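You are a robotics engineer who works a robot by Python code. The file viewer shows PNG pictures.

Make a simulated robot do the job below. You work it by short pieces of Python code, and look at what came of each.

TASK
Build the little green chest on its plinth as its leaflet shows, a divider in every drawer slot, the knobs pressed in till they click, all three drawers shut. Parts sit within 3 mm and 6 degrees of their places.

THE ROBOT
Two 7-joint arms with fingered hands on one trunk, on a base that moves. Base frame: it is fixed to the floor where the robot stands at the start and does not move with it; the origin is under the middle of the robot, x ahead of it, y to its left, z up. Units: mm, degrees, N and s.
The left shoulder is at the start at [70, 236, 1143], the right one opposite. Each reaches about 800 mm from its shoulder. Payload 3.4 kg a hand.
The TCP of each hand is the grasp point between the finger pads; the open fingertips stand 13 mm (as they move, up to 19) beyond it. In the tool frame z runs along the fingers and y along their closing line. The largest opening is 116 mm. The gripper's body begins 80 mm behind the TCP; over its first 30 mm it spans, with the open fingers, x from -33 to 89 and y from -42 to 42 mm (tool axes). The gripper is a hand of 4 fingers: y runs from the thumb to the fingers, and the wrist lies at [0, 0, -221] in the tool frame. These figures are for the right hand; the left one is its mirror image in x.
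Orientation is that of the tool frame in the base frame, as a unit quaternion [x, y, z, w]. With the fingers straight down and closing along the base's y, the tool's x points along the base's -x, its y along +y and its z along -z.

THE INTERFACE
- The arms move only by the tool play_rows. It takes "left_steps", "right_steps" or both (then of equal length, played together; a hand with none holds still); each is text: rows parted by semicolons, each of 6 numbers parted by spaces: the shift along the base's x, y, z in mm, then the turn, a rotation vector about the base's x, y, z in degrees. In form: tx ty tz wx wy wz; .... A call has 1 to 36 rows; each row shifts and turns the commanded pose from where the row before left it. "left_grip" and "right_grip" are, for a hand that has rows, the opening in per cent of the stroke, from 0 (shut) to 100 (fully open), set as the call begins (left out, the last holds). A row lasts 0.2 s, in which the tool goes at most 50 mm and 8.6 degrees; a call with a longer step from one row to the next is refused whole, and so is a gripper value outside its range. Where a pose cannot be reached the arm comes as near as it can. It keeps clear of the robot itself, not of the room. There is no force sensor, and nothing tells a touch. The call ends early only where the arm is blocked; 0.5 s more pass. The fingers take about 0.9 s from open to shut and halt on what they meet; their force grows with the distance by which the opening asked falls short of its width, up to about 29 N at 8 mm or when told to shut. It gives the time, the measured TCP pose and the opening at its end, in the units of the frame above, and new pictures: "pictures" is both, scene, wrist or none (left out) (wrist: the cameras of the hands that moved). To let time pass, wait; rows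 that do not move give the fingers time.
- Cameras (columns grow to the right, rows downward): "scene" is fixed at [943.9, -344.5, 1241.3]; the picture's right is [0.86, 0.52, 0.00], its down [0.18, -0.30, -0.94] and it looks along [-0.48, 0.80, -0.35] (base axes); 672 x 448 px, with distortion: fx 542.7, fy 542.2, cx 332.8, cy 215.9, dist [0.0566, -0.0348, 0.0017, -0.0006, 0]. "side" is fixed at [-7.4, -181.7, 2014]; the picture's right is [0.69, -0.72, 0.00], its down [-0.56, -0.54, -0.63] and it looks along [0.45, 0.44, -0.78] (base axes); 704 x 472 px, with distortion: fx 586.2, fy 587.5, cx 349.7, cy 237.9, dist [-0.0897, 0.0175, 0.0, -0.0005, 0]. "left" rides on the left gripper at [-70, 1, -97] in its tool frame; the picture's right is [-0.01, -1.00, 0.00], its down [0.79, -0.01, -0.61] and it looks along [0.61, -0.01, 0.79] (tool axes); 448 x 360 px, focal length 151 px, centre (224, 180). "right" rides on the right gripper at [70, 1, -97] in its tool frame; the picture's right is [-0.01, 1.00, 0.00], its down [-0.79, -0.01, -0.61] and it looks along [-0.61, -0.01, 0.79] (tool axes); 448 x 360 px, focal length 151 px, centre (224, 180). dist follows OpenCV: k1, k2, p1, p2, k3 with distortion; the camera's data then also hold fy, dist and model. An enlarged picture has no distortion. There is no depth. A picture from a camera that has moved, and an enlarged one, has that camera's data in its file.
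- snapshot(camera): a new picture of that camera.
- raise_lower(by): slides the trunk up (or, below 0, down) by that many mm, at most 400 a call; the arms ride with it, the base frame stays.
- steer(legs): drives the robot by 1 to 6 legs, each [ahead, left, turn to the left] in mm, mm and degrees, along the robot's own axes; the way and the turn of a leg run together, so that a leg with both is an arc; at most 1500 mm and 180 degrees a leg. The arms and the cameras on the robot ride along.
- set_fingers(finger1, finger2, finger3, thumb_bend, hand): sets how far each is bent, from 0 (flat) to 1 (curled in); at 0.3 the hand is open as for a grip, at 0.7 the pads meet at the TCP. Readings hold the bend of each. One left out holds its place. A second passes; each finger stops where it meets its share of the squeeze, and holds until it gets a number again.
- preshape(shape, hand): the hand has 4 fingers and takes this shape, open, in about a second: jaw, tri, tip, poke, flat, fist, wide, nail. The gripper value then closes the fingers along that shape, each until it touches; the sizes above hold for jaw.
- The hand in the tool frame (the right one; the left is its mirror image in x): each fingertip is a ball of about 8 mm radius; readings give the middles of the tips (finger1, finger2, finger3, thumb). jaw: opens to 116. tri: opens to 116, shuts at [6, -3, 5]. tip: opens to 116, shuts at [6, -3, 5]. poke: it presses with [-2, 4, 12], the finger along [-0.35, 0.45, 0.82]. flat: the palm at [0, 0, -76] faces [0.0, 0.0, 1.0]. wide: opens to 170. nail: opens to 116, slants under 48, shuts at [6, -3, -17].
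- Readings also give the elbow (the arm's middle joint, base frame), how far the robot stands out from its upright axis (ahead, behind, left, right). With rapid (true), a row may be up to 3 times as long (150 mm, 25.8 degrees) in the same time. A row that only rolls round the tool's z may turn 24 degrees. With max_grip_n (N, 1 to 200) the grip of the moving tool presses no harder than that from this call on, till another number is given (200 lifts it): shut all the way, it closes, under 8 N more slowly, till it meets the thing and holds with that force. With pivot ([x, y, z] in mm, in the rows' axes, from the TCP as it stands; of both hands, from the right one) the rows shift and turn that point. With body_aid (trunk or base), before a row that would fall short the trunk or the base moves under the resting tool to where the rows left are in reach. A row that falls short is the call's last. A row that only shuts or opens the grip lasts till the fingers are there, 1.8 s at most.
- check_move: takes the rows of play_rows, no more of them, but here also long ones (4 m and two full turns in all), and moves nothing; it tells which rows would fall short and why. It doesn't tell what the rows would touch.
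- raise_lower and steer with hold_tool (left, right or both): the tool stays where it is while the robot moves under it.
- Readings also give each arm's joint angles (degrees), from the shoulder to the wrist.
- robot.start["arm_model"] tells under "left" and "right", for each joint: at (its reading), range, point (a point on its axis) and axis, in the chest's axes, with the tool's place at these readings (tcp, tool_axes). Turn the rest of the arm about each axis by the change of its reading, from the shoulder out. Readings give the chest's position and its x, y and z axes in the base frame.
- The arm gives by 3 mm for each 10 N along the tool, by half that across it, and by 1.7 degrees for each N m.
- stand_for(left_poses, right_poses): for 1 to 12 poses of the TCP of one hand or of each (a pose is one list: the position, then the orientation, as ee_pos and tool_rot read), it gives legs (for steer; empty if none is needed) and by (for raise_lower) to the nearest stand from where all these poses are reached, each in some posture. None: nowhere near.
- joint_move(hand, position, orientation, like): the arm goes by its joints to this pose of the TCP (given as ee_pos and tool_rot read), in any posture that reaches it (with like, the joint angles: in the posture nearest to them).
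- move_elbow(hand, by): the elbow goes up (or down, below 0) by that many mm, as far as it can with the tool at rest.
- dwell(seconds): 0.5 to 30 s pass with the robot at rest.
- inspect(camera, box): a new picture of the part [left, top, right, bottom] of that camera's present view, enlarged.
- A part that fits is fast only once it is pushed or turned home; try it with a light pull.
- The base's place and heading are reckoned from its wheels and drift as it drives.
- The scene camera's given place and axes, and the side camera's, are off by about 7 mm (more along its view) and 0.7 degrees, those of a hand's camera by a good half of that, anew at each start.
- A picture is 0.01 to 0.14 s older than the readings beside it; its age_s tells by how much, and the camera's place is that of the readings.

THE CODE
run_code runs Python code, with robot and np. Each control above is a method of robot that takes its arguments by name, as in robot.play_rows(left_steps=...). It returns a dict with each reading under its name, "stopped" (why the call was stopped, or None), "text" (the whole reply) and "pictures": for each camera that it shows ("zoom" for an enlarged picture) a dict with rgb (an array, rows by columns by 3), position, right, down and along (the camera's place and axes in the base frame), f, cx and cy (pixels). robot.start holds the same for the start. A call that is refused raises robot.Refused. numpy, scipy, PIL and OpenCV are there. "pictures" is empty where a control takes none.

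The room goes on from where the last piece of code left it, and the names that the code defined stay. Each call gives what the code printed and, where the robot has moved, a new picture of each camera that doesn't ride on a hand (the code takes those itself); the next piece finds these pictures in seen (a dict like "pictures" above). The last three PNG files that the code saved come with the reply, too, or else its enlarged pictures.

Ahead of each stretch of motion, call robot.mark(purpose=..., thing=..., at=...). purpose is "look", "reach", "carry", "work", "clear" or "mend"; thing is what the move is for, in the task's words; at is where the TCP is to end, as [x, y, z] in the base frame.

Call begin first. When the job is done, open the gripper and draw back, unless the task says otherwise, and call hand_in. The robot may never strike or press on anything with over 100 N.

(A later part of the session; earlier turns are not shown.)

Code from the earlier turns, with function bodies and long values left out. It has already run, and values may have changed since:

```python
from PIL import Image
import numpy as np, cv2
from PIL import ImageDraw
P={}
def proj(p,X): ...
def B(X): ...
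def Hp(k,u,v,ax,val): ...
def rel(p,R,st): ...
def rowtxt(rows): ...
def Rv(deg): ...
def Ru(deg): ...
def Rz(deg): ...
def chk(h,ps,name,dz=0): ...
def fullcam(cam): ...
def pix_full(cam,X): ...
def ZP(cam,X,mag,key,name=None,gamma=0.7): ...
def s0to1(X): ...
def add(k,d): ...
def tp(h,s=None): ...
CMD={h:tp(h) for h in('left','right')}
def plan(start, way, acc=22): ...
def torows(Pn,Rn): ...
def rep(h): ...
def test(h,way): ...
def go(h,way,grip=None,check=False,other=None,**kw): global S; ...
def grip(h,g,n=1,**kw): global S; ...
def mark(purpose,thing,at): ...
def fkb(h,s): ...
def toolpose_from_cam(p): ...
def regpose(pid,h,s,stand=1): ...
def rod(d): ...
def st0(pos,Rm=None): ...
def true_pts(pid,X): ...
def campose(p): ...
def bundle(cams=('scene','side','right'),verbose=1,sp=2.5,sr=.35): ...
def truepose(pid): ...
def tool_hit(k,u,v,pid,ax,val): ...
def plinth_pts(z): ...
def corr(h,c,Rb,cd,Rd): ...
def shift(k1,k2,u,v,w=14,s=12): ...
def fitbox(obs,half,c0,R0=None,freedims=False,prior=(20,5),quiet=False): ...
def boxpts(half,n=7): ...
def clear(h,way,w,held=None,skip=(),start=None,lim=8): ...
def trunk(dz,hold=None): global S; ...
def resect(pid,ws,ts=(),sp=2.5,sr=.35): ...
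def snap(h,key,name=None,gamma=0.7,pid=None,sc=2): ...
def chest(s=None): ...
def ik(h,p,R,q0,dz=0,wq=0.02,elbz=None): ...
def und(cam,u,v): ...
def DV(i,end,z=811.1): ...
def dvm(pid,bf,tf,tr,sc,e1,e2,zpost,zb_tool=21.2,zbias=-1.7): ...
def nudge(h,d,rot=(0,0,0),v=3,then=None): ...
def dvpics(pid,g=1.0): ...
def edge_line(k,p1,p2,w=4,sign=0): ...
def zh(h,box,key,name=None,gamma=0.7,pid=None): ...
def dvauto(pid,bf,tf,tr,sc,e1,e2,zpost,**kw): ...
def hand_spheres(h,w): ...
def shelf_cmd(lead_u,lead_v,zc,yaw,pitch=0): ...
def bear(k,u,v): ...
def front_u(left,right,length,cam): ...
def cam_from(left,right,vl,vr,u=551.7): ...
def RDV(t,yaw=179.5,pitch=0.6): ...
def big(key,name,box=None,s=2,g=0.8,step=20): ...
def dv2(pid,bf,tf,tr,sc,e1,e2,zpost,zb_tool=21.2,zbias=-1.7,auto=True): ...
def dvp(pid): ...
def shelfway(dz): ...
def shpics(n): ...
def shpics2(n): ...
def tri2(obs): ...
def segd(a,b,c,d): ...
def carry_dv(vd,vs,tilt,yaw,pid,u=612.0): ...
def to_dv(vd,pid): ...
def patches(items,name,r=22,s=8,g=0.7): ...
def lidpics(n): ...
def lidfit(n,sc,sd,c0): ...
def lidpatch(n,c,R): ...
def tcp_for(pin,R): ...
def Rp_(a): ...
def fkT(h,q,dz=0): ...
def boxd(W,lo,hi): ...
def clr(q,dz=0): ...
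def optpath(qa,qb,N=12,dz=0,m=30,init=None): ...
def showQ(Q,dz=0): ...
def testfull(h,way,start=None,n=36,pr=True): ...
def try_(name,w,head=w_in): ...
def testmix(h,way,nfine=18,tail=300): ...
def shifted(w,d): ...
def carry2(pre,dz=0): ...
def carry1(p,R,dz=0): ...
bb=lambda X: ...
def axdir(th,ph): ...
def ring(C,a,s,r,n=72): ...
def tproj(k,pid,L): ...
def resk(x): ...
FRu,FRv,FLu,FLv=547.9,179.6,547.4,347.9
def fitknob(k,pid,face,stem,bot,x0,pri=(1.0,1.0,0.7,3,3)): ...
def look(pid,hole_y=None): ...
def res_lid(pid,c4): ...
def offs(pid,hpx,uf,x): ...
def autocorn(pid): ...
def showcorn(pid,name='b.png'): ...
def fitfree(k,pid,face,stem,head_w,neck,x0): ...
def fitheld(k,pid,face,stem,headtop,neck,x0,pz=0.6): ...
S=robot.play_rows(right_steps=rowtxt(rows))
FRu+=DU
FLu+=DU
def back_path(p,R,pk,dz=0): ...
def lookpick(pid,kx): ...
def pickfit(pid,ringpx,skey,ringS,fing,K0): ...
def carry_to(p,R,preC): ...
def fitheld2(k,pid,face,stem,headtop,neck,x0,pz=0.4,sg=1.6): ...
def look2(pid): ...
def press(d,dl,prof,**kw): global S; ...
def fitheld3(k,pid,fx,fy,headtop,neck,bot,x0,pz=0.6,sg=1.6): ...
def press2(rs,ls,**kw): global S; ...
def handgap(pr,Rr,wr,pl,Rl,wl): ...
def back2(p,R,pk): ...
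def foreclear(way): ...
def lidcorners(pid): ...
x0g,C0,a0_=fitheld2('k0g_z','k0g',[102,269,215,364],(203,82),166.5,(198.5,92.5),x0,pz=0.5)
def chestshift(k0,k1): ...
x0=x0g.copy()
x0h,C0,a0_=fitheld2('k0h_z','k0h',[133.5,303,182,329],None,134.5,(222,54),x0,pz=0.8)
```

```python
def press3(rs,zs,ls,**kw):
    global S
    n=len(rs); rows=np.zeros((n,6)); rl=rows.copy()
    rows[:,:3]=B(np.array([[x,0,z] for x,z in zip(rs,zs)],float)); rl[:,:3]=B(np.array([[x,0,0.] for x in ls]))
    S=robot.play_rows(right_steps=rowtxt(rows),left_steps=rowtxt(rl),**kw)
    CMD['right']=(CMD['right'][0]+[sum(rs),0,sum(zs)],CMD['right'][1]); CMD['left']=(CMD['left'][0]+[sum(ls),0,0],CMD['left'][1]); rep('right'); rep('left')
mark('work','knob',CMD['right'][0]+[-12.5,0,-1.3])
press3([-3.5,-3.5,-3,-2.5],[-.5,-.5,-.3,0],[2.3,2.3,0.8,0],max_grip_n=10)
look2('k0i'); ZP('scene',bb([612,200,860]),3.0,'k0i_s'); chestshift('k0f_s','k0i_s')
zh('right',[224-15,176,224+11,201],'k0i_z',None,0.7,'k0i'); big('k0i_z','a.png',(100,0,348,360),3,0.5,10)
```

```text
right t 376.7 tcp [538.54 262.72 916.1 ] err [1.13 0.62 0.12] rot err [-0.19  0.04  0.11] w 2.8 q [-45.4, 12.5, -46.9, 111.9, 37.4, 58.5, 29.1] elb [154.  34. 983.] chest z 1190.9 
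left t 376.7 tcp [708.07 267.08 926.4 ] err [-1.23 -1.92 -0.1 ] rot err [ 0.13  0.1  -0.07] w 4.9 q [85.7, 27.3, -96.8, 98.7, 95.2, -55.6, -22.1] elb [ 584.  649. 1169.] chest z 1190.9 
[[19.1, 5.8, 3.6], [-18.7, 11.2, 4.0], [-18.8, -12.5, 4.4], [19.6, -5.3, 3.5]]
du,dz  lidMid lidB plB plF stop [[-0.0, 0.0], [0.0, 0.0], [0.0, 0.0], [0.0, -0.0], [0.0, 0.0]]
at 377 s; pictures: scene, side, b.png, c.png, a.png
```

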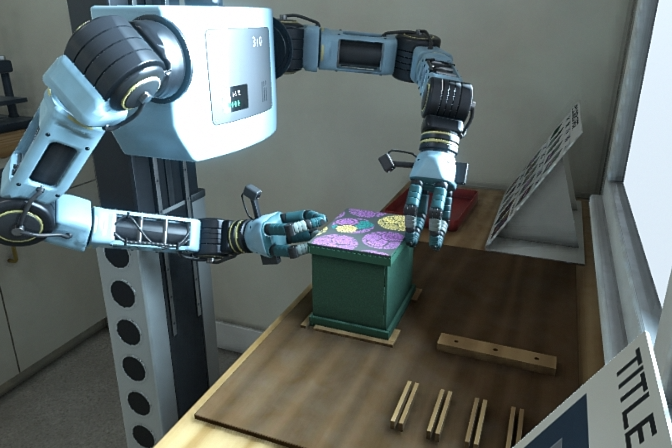

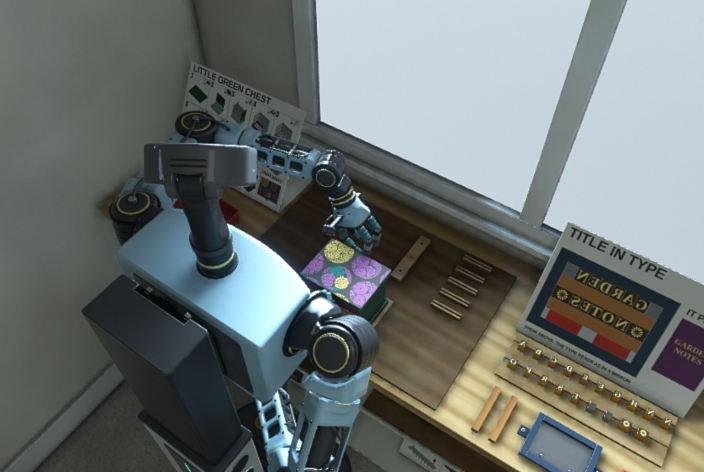

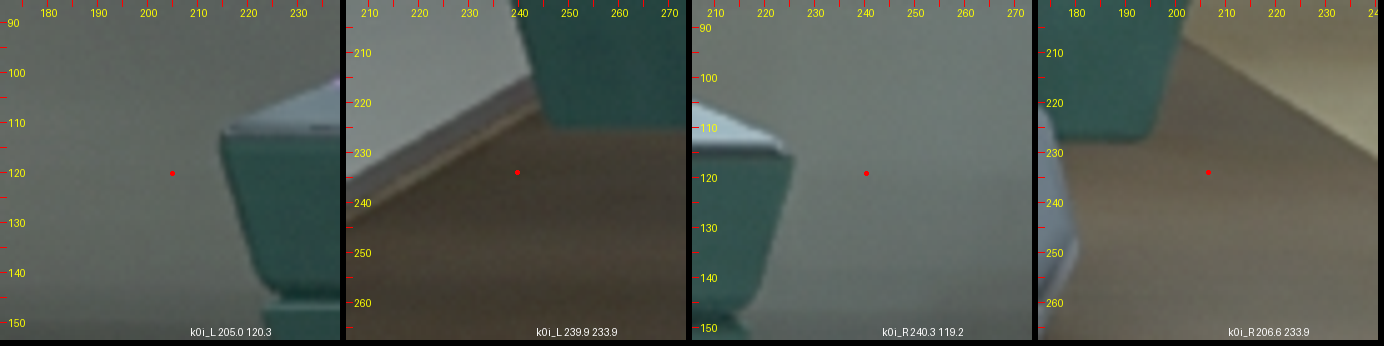

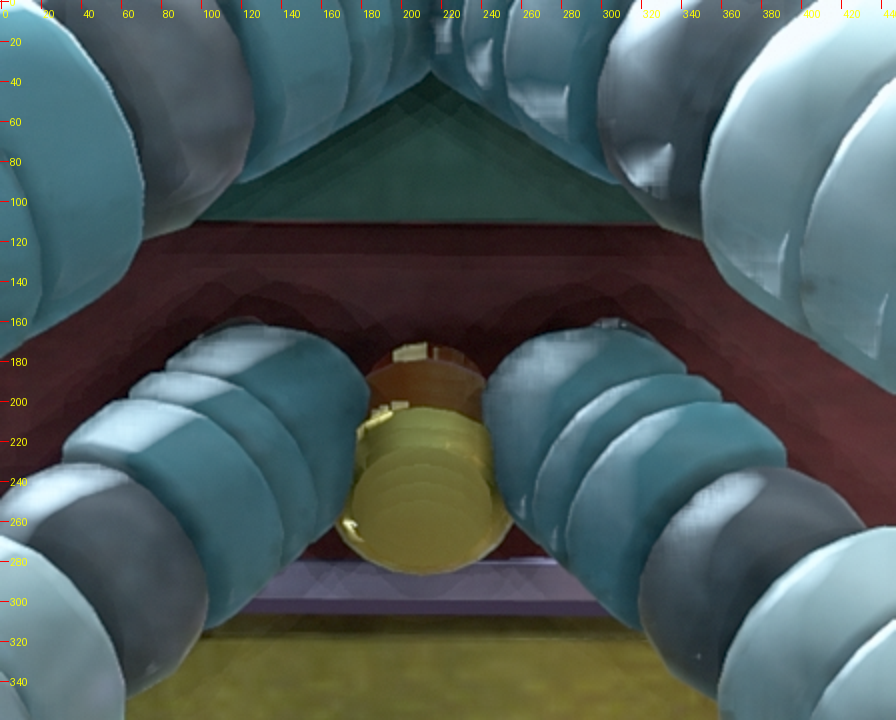

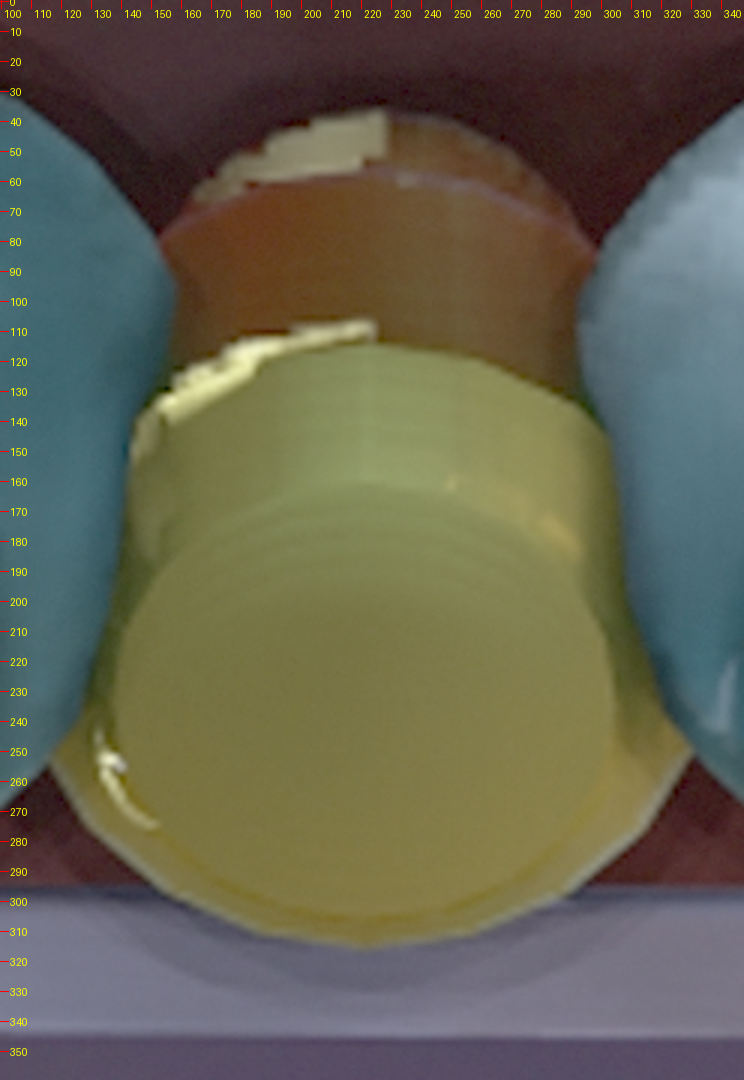

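```python
res_lid('k0i',[(213.5,111.3),(246.3,225.3),(226.5,114),(194.7,228)])
x0=x0h.copy(); x0[2]+=1.0
x0i,C0,a0_=fitheld2('k0i_z','k0i',[137.5,304,160,306],None,114,(222,36),x0,pz=0.8)
for uf in (555.5,556.5): print(uf,'red bottom',Hp('k0i_z',330,294.5,0,uf)[2],'neck-bottom',Hp('k0i_z',222,36,0,uf)[2]-Hp('k0i_z',330,294.5,0,uf)[2])
ims=[]
for k,c_ in (('k0g_z',(198,100)),('k0h_z',(222,62)),('k0i_z',(222,44)),('k1g_z',(211,75)),('k1h_z',(214,85)),('k1i_z',(214,75)),('k2n_z',(195,140)),('k2o_z',(190,150))):
    t=Image.fromarray((255*(P[k]['rgb']/255.)**.45).astype(np.uint8)).crop((c_[0]-55,c_[1]-35,c_[0]+55,c_[1]+35)).resize((440,280),Image.BICUBIC); ImageDraw.Draw(t).text((4,4),k,fill=(255,255,255)); ims.append(t)
im=Image.new('RGB',(3*444,3*284))
for i,t in enumerate(ims): im.paste(t,((i%3)*444,(i//3)*284))
im.save('a.png')
```

```text
k0i [-2.47 -0.41 -0.29 -0.16 -0.14  0.01] [[-0.3, 0.8], [0.2, -0.7], [0.5, 0.4], [-0.3, -0.5]]
knob [-20.32  -0.11  -1.93  12.22  -0.93] [-0.5  0.5  0.1  0.1 -0.2 -0.   0.   0.5]
top [538.44 262.32 895.54] axis [ 1.    0.02 -0.  ] pitch -0.1 tip [563.01 262.85 895.49] shoulder [555.64 262.69 895.5 ]
s 5.91 pin off [ 0.01 -0.08  2.63] true-CMD [-1.34  0.21 -0.17]
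555.5 red bottom 880.9761065005955 neck-bottom 19.586034465055263
556.5 red bottom 880.360905946048 neck-bottom 19.737991452368078
at 377 s; pictures: a.png
```

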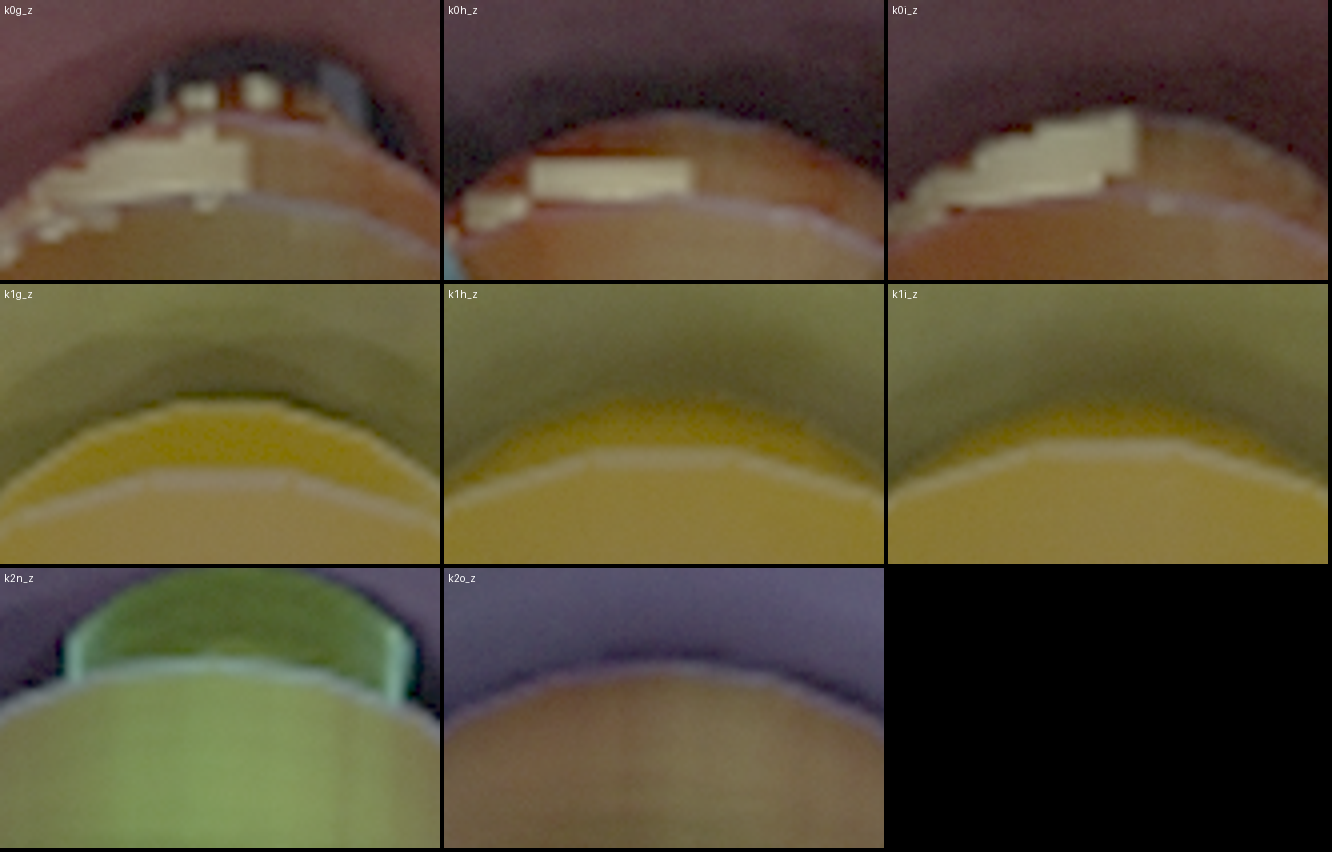

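```python
p,R=CMD['right']; d=np.array([-2.8,0.0,-2.7])
rows=np.zeros((4,6)); rows[2:,:3]=B(d)*np.array([[.5],[.5]])
mark('mend','knob',p+d)
S=robot.play_rows(right_steps=rowtxt(rows),right_grip=12,max_grip_n=200); CMD['right']=(p+d,R); rep('right')
look2('k0j')
```

```text
right t 378.6 tcp [533.74 261.28 915.6 ] err [-0.86 -0.82  2.32] rot err [-0.19  0.04  0.11] w 21.6 q [-45.5, 12.7, -47.1, 111.4, 37.2, 59.2, 29.4] elb [153.  33. 990.] chest z 1190.9 
[[18.1, 18.2, 3.9], [-19.0, 19.7, 3.8], [-18.9, -18.7, 4.0], [18.6, -19.3, 3.6]]
at 379 s; pictures: scene, side, b.png, a.png, c.png
```

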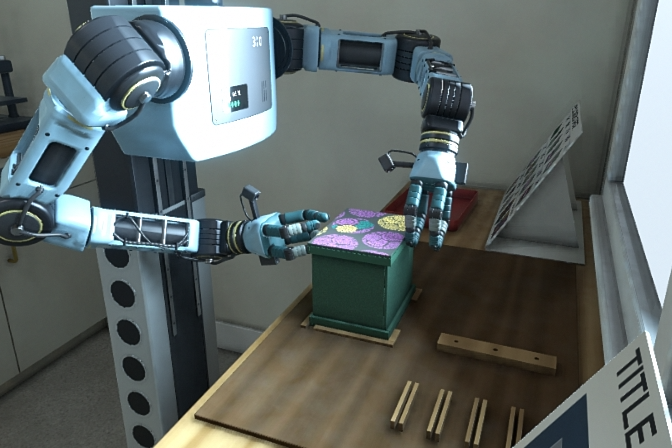

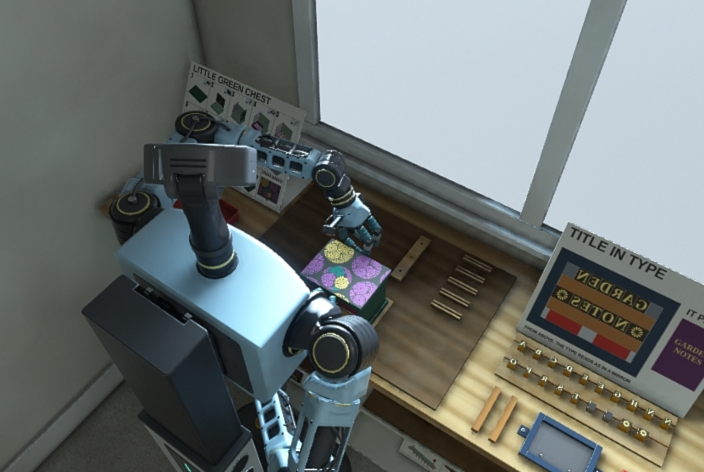

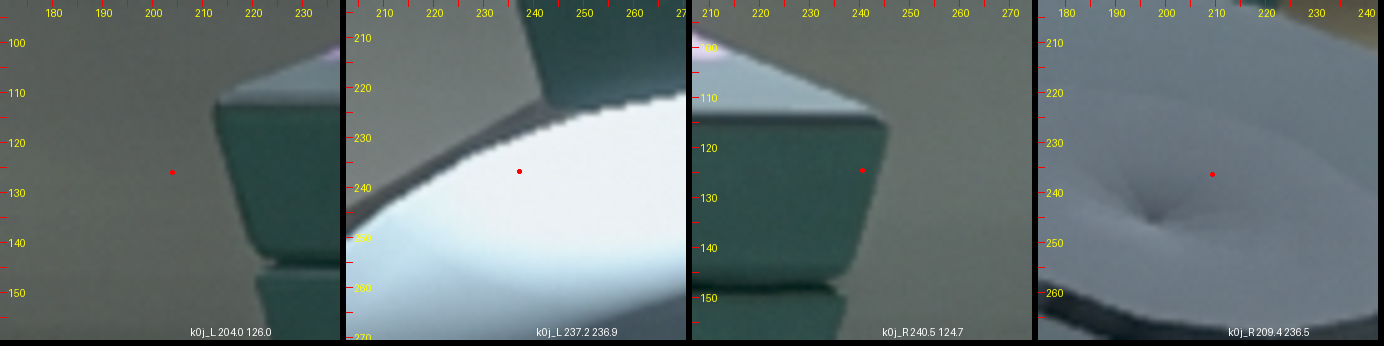

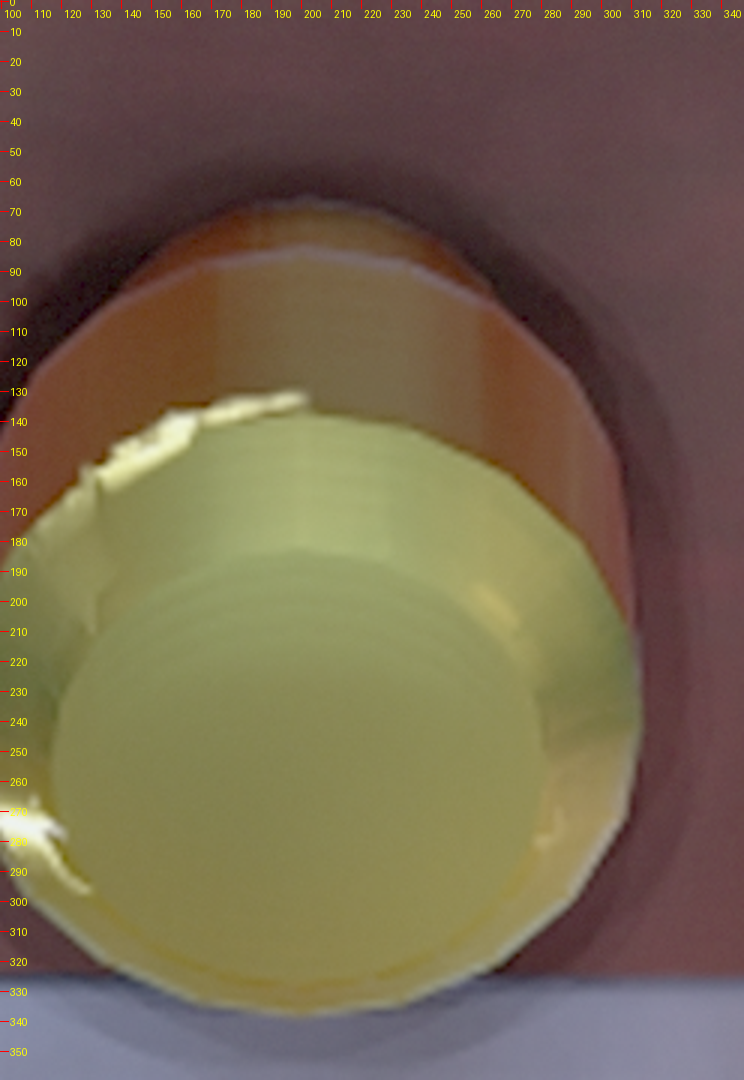

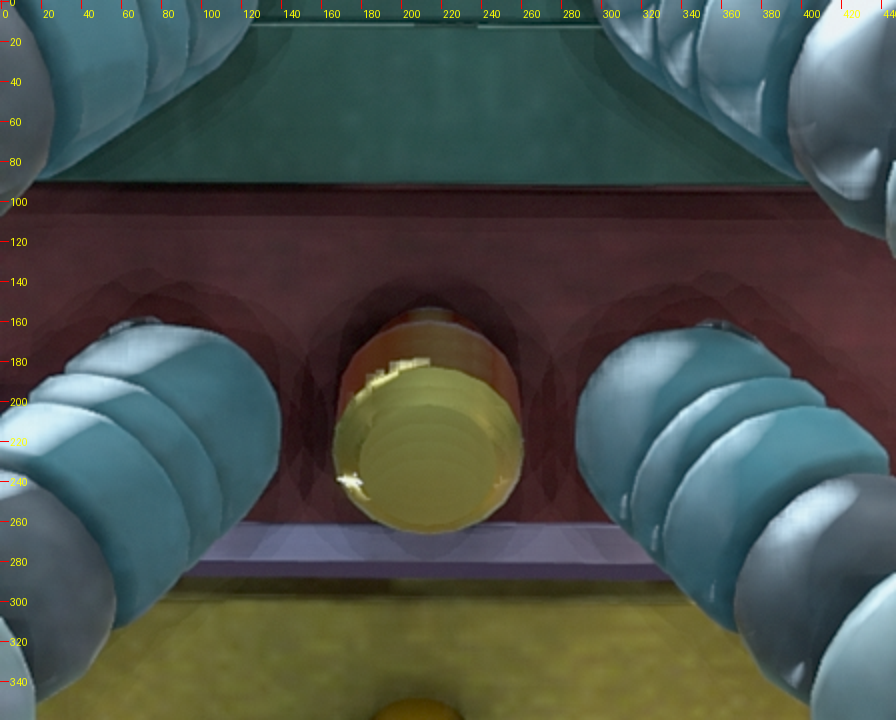

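```python
resect('k0j',[('k0j_L',211.3,111.3,bb([FLu,FLv,929.6])),('k0j_L',243.3,224.5,bb([FLu,FLv,913])),('k0j_R',246.5,114,bb([FRu,FRv,929.6]))],sp=1.5,sr=.2)
x0=x0i.copy(); x0[2]+=2.6
x0j,C0,a0_=fitheld2('k0j_z','k0j',[117,281,182,329.5],None,135.5,(202,65),x0,pz=0.8)
for uf in (555.5,556.5): print(uf,'red bottom',Hp('k0j_z',330,325.5,0,uf)[2],'neck-bottom',Hp('k0j_z',202,65,0,uf)[2]-Hp('k0j_z',330,325.5,0,uf)[2])
```

```text
k0j [-0.86  0.9  -1.53 -0.15 -0.02  0.02] [[-0.3, 1.0], [0.2, -0.7], [0.0, -0.1]]
knob [-18.81   0.27   0.81  12.47  -0.37] [-0.7  0.7  0.1 -0.4  0.3  0.2  0.   0.2]
top [537.58 261.83 895.84] axis [ 1.    0.01 -0.01] pitch -0.5 tip [562.16 262.12 895.64] shoulder [554.78 262.03 895.7 ]
s 3.55 pin off [ 0.01 -0.02  0.59] true-CMD [-1.72  0.08  0.79]
555.5 red bottom 880.5630846295985 neck-bottom 19.86581862146818
556.5 red bottom 879.9705803958211 neck-bottom 20.016338179534614
at 379 s; pictures: none, as the robot has not moved
```

```python
mark('work','knob',CMD['right'][0]+[4,0,0])
press3([0,0,0,3.0,3.0,3.0,2.3],[0,0,0,0,.4,.4,.3],[0,0,0,-0.6,-1.9,-1.9,-1.5],right_grip=0,max_grip_n=200)
look2('k0k'); ZP('scene',bb([612,200,860]),3.0,'k0k_s'); chestshift('k0f_s','k0k_s')
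zh('right',[224-15,174,224+11,199],'k0k_z',None,0.7,'k0k'); big('k0k_z','a.png',(100,0,348,360),3,0.5,10)
```

```text
right t 381.4 tcp [537.   263.89 914.8 ] err [-8.9   1.79  0.42] rot err [-0.31  0.55  0.08] w 3.0 q [-45.3, 12.1, -46.8, 111.7, 37.8, 57.9, 28.9] elb [153.  37. 984.] chest z 1190.8 
left t 381.4 tcp [706.49 267.34 927.6 ] err [ 3.09 -1.66  1.1 ] rot err [-0.12 -0.3  -0.32] w 4.1 q [85.7, 27.5, -96.8, 99.2, 94.7, -55.4, -21.9] elb [ 586.  648. 1168.] chest z 1190.8 
[[19.3, 5.1, 3.8], [-19.3, 10.9, 4.2], [-19.7, -10.3, 4.3], [18.4, -3.4, 2.8]]
du,dz  lidMid lidB plB plF stop [[0.2, 0.1], [0.2, 0.1], [0.1, 0.0], [0.0, -0.0], [0.0, -0.0]]
at 381 s; pictures: scene, side, b.png, c.png, a.png
```

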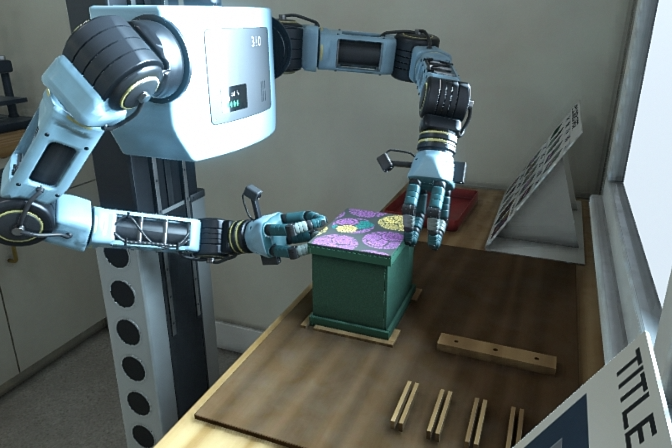

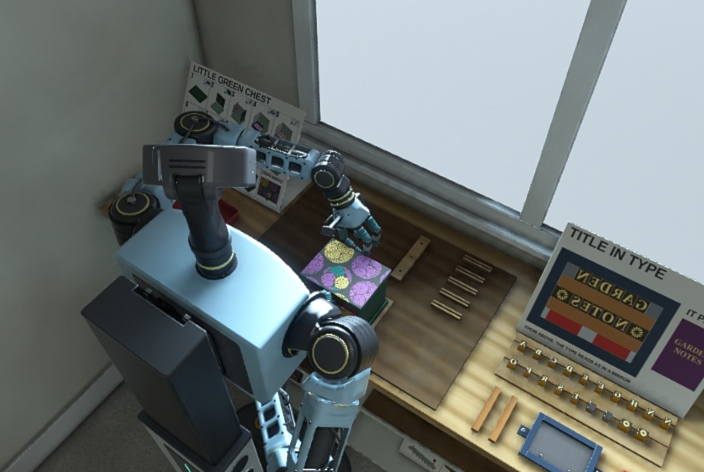

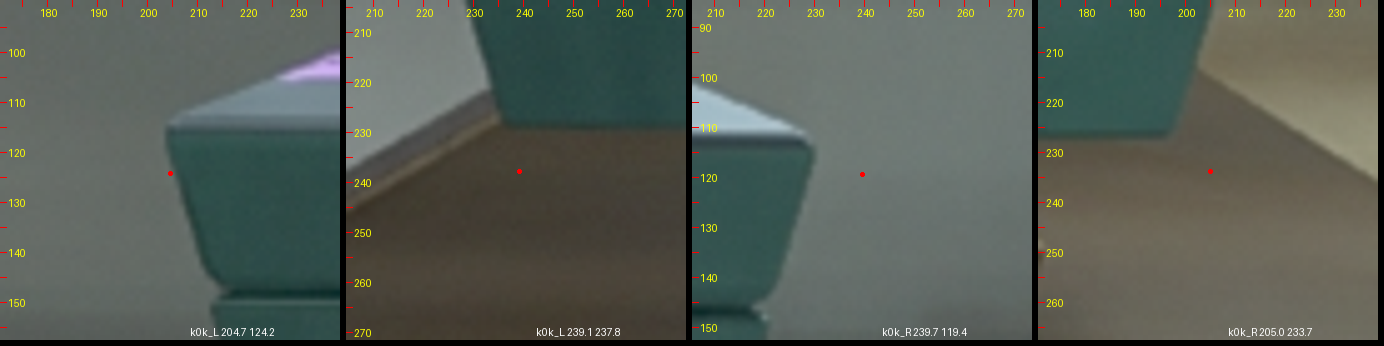

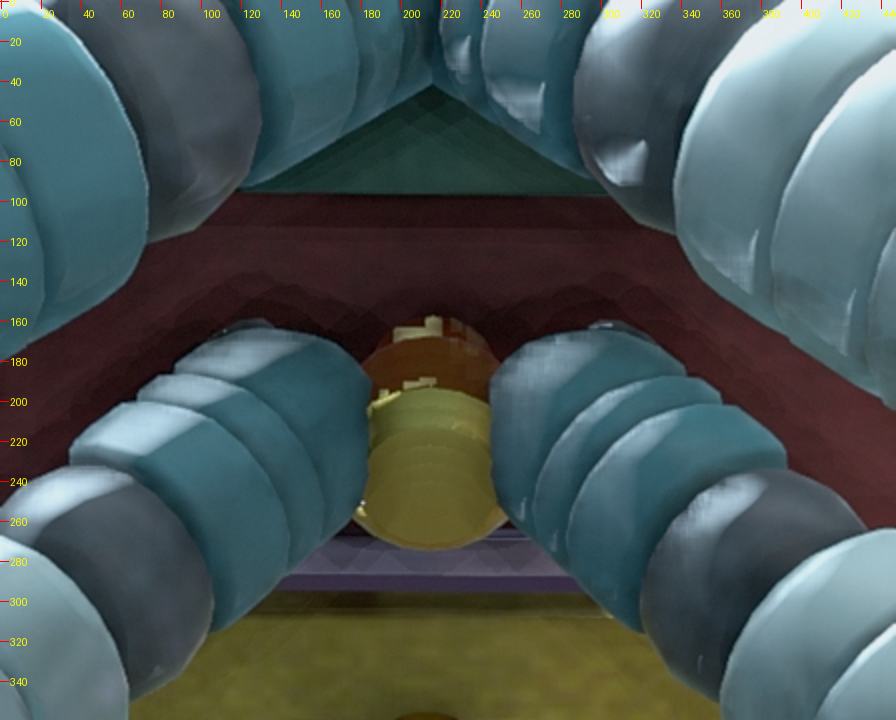

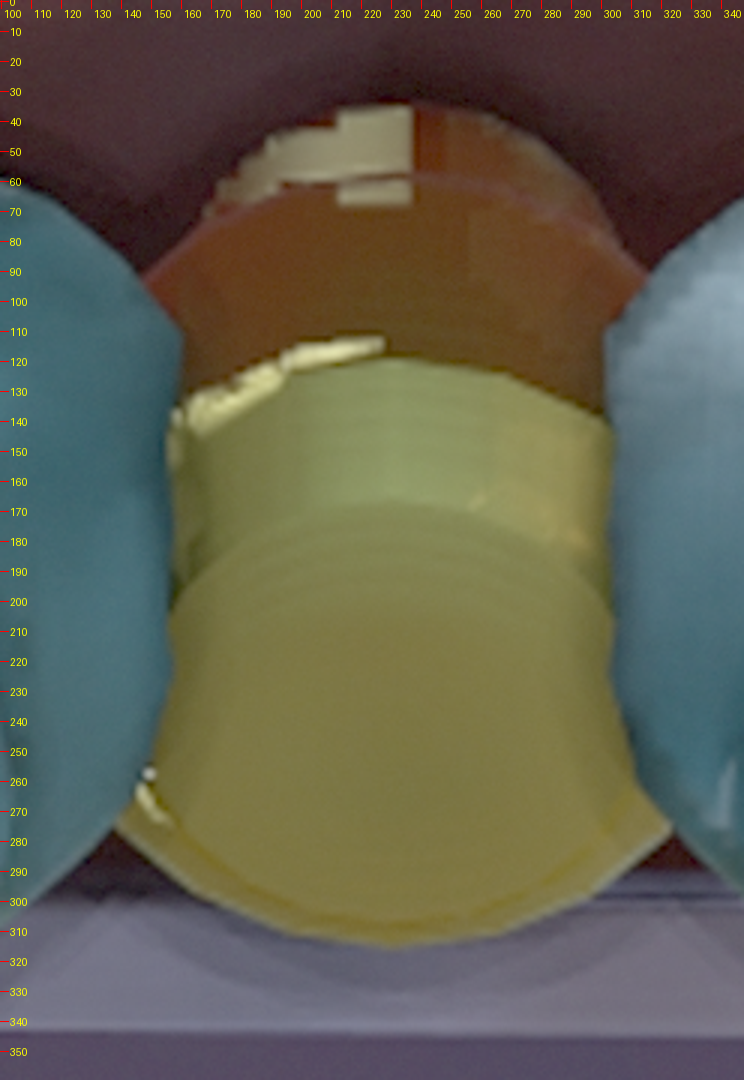

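```python
res_lid('k0k',[(202.7,114),(236,229),(230.7,113),(196.7,227.3)])
x0=x0j.copy(); x0[2]-=1.3
x0k_,C0,a0_=fitheld3('k0k_z','k0k',230,(166,307),118.5,(232,34),315,x0)
for uf in (557.5,558.2): print(uf,'red bottom',Hp('k0k_z',325,289,0,uf)[2],'neck-bottom',Hp('k0k_z',232,34,0,uf)[2]-Hp('k0k_z',325,289,0,uf)[2])
```

```text
k0k [-1.08 -0.72 -0.83 -0.17 -0.09 -0.03] [[-0.4, 0.6], [0.3, -0.6], [0.2, 0.1], [-0.1, -0.2]]
knob [-19.8    0.41  -0.25   9.43  -0.53] [ 0.  -0.3  0.1  0.   0.6 -0.4 -0.   0.4]
top [539.65 262.61 894.52] axis [1.   0.01 0.04] pitch 2.1 tip [564.2  262.95 895.42] shoulder [556.83 262.85 895.15]
s 4.45 pin off [-0.06 -0.03  1.55] true-CMD [-9.98  1.07 -0.41]
557.5 red bottom 880.191297779425 neck-bottom 19.497470809478614
558.2 red bottom 879.7661024108653 neck-bottom 19.60198059757056
at 381 s; pictures: none, as the robot has not moved
```

```python
def strip(items,name):
    ims=[]
    for k,c_ in items:
        t=Image.fromarray((255*(P[k]['rgb']/255.)**.42).astype(np.uint8)).crop((c_[0]-70,c_[1]-30,c_[0]+70,c_[1]+50)).resize((560,320),Image.BICUBIC); ImageDraw.Draw(t).text((4,4),k,fill=(255,255,255)); ims.append(t)
    im=Image.new('RGB',(2*564,((len(ims)+1)//2)*324))
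    for i,t in enumerate(ims): im.paste(t,((i%2)*564,(i//2)*324))
    im.save(name)
strip((('k0j_z',(202,65)),('k0k_z',(232,34)),('k0h_z',(222,54)),('k1h_z',(214,77))),'a.png')
```

```text
at 381 s; pictures: a.png
```

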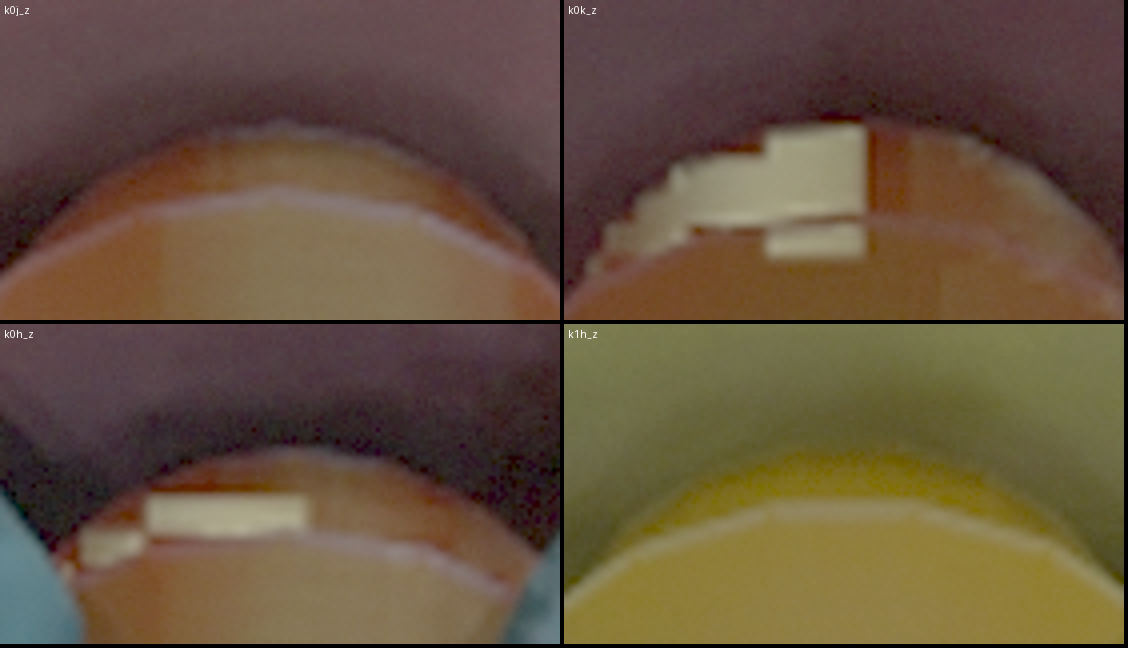

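```python
press3([0.8,0.8],[0.8,0.7],[-0.5,-0.4])
look2('k0l'); ZP('scene',bb([612,200,860]),3.0,'k0l_s'); chestshift('k0f_s','k0l_s')
zh('right',[224-15,174,224+11,199],'k0l_z',None,0.7,'k0l'); big('k0l_z','a.png',(100,0,348,360),3,0.5,10)
```

```text
right t 382.3 tcp [539.44 262.68 915.8 ] err [-8.06  0.58 -0.08] rot err [-0.22  0.77  0.18] w 2.6 q [-45.5, 12.2, -46.7, 112.3, 38.0, 57.4, 28.6] elb [152.  33. 987.] chest z 1190.1 
left t 382.3 tcp [706.08 266.09 928.5 ] err [ 3.58 -2.91  2.  ] rot err [-0.12 -0.3  -0.32] w 6.0 q [85.7, 27.5, -96.8, 99.3, 94.6, -55.4, -21.7] elb [ 581.  647. 1167.] chest z 1190.1 
[[19.3, 5.1, 3.8], [-19.3, 10.9, 4.2], [-19.7, -10.3, 4.3], [18.4, -3.4, 2.8]]
du,dz  lidMid lidB plB plF stop [[0.5, 0.1], [0.2, 0.2], [0.1, 0.1], [0.0, -0.0], [0.0, 0.0]]
at 382 s; pictures: scene, side, b.png, c.png, a.png
```

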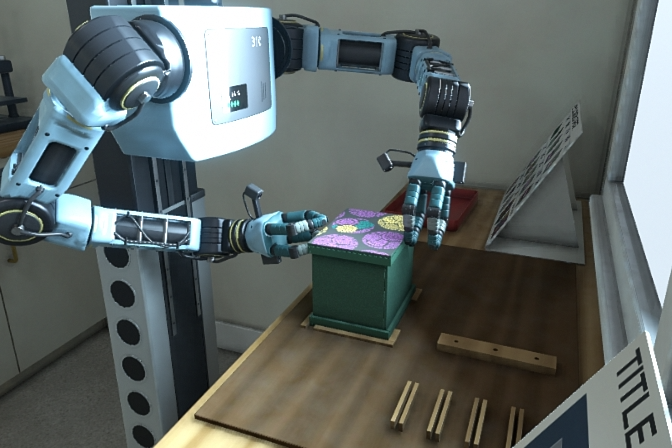

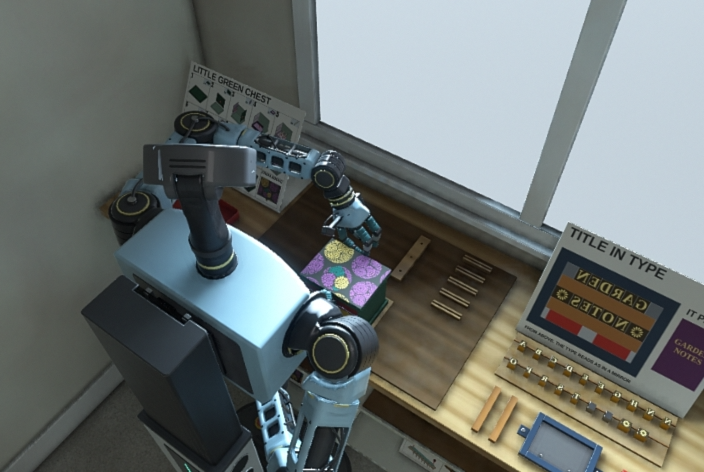

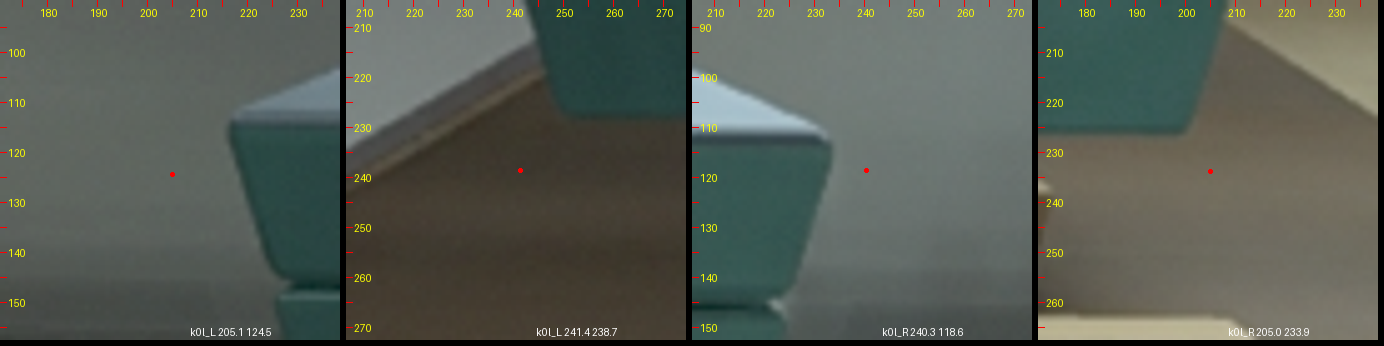

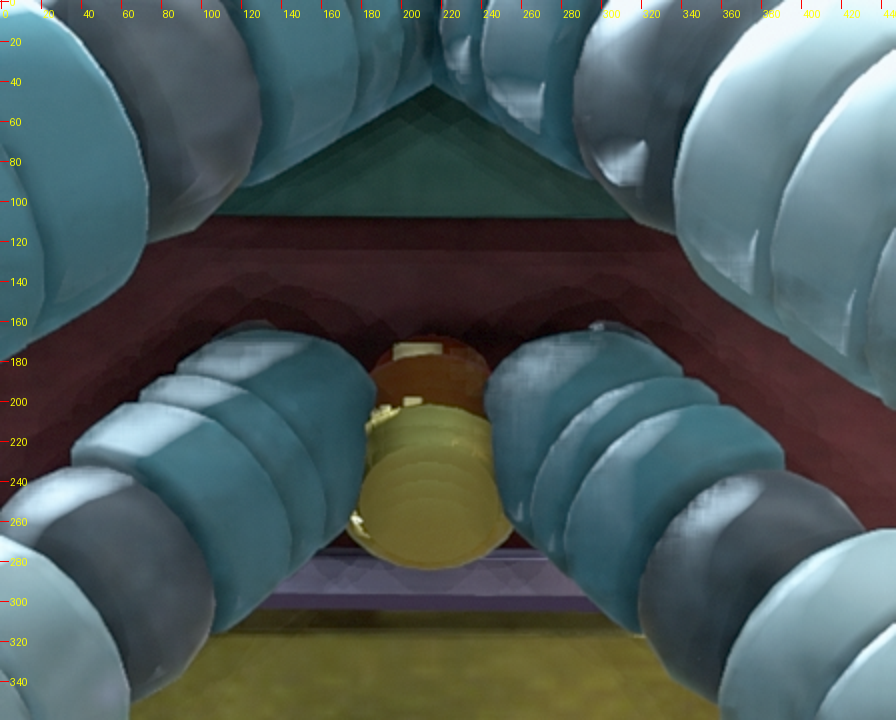

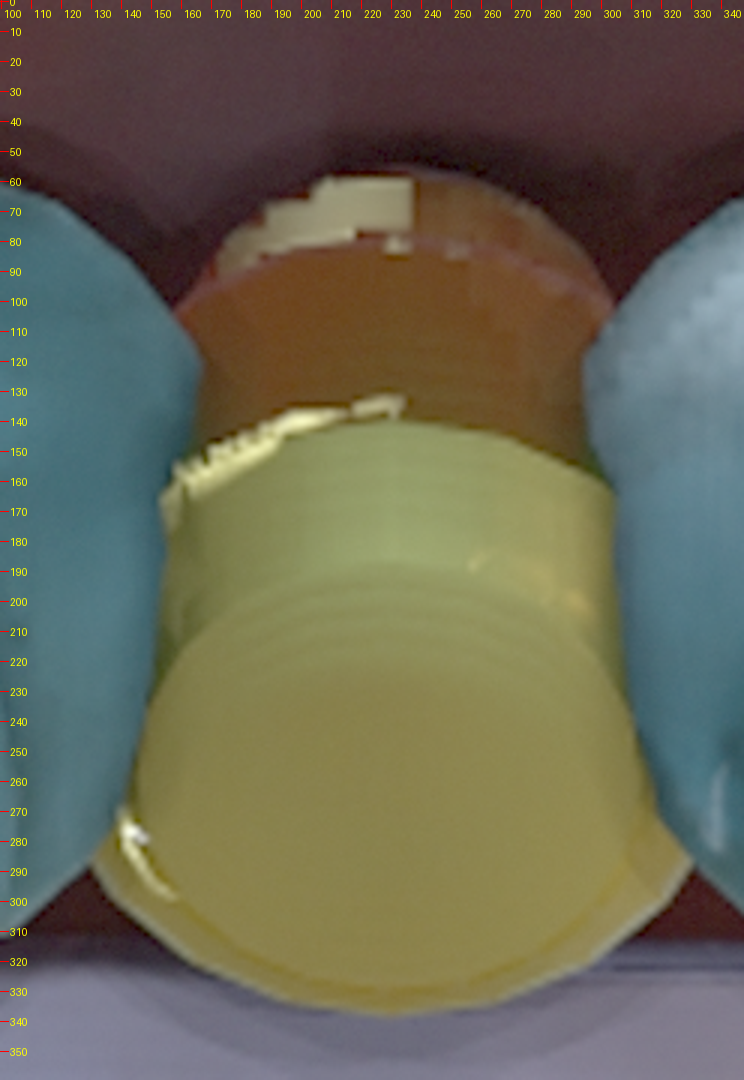

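```python
mark('clear','knob',[512,259,916])
press3([-2.8,-2.8,-2.2],[-.6,-.6,-.4],[2.2,2.2,1.8],max_grip_n=10)
look('k0m'); ZP('scene',bb([612,200,860]),3.0,'k0m_s'); chestshift('k0f_s','k0m_s')
p,R=CMD['right']
ok=go('right',[(p+[-2.6,0,0],R,1.4,0.3),(p+[-9,0,0],R,8)],grip=15.3,max_grip_n=200,check=True)
look2('k0n')
```

```text
right t 383.5 tcp [537.22 262.74 915.1 ] err [-2.48  0.64  0.82] rot err [-0.18  0.12  0.1 ] w 2.4 q [-45.3, 12.4, -46.8, 111.8, 37.6, 58.3, 29.1] elb [156.  33. 984.] chest z 1190.1 
left t 383.5 tcp [707.76 266.43 925.9 ] err [-0.94 -2.57 -0.6 ] rot err [ 0.01 -0.01 -0.04] w 5.2 q [85.5, 27.1, -96.5, 98.3, 95.1, -55.8, -22.4] elb [ 585.  645. 1167.] chest z 1190.1 
[[19.3, 5.1, 3.8], [-18.2, 12.2, 4.5], [-18.7, -12.3, 4.5], [19.4, -5.4, 4.7]]
du,dz  lidMid lidB plB plF stop [[-0.6, -0.1], [0.3, -0.1], [0.0, 0.0], [0.1, -0.0], [0.0, 0.0]]
right t 384.6 tcp [529.38 263.11 915.  ] err [-1.33  1.01  0.72] rot err [-0.19  0.04  0.11] w 27.1 q [-46.0, 12.9, -47.4, 111.4, 36.9, 59.8, 29.4] elb [151.  32. 988.] chest z 1189.1 
[[18.4, 21.2, 5.8], [-19.0, 21.8, 3.9], [-19.3, -22.4, 4.2], [19.2, -21.0, 5.3]]
at 385 s; pictures: scene, side, b.png, a.png, c.png
```

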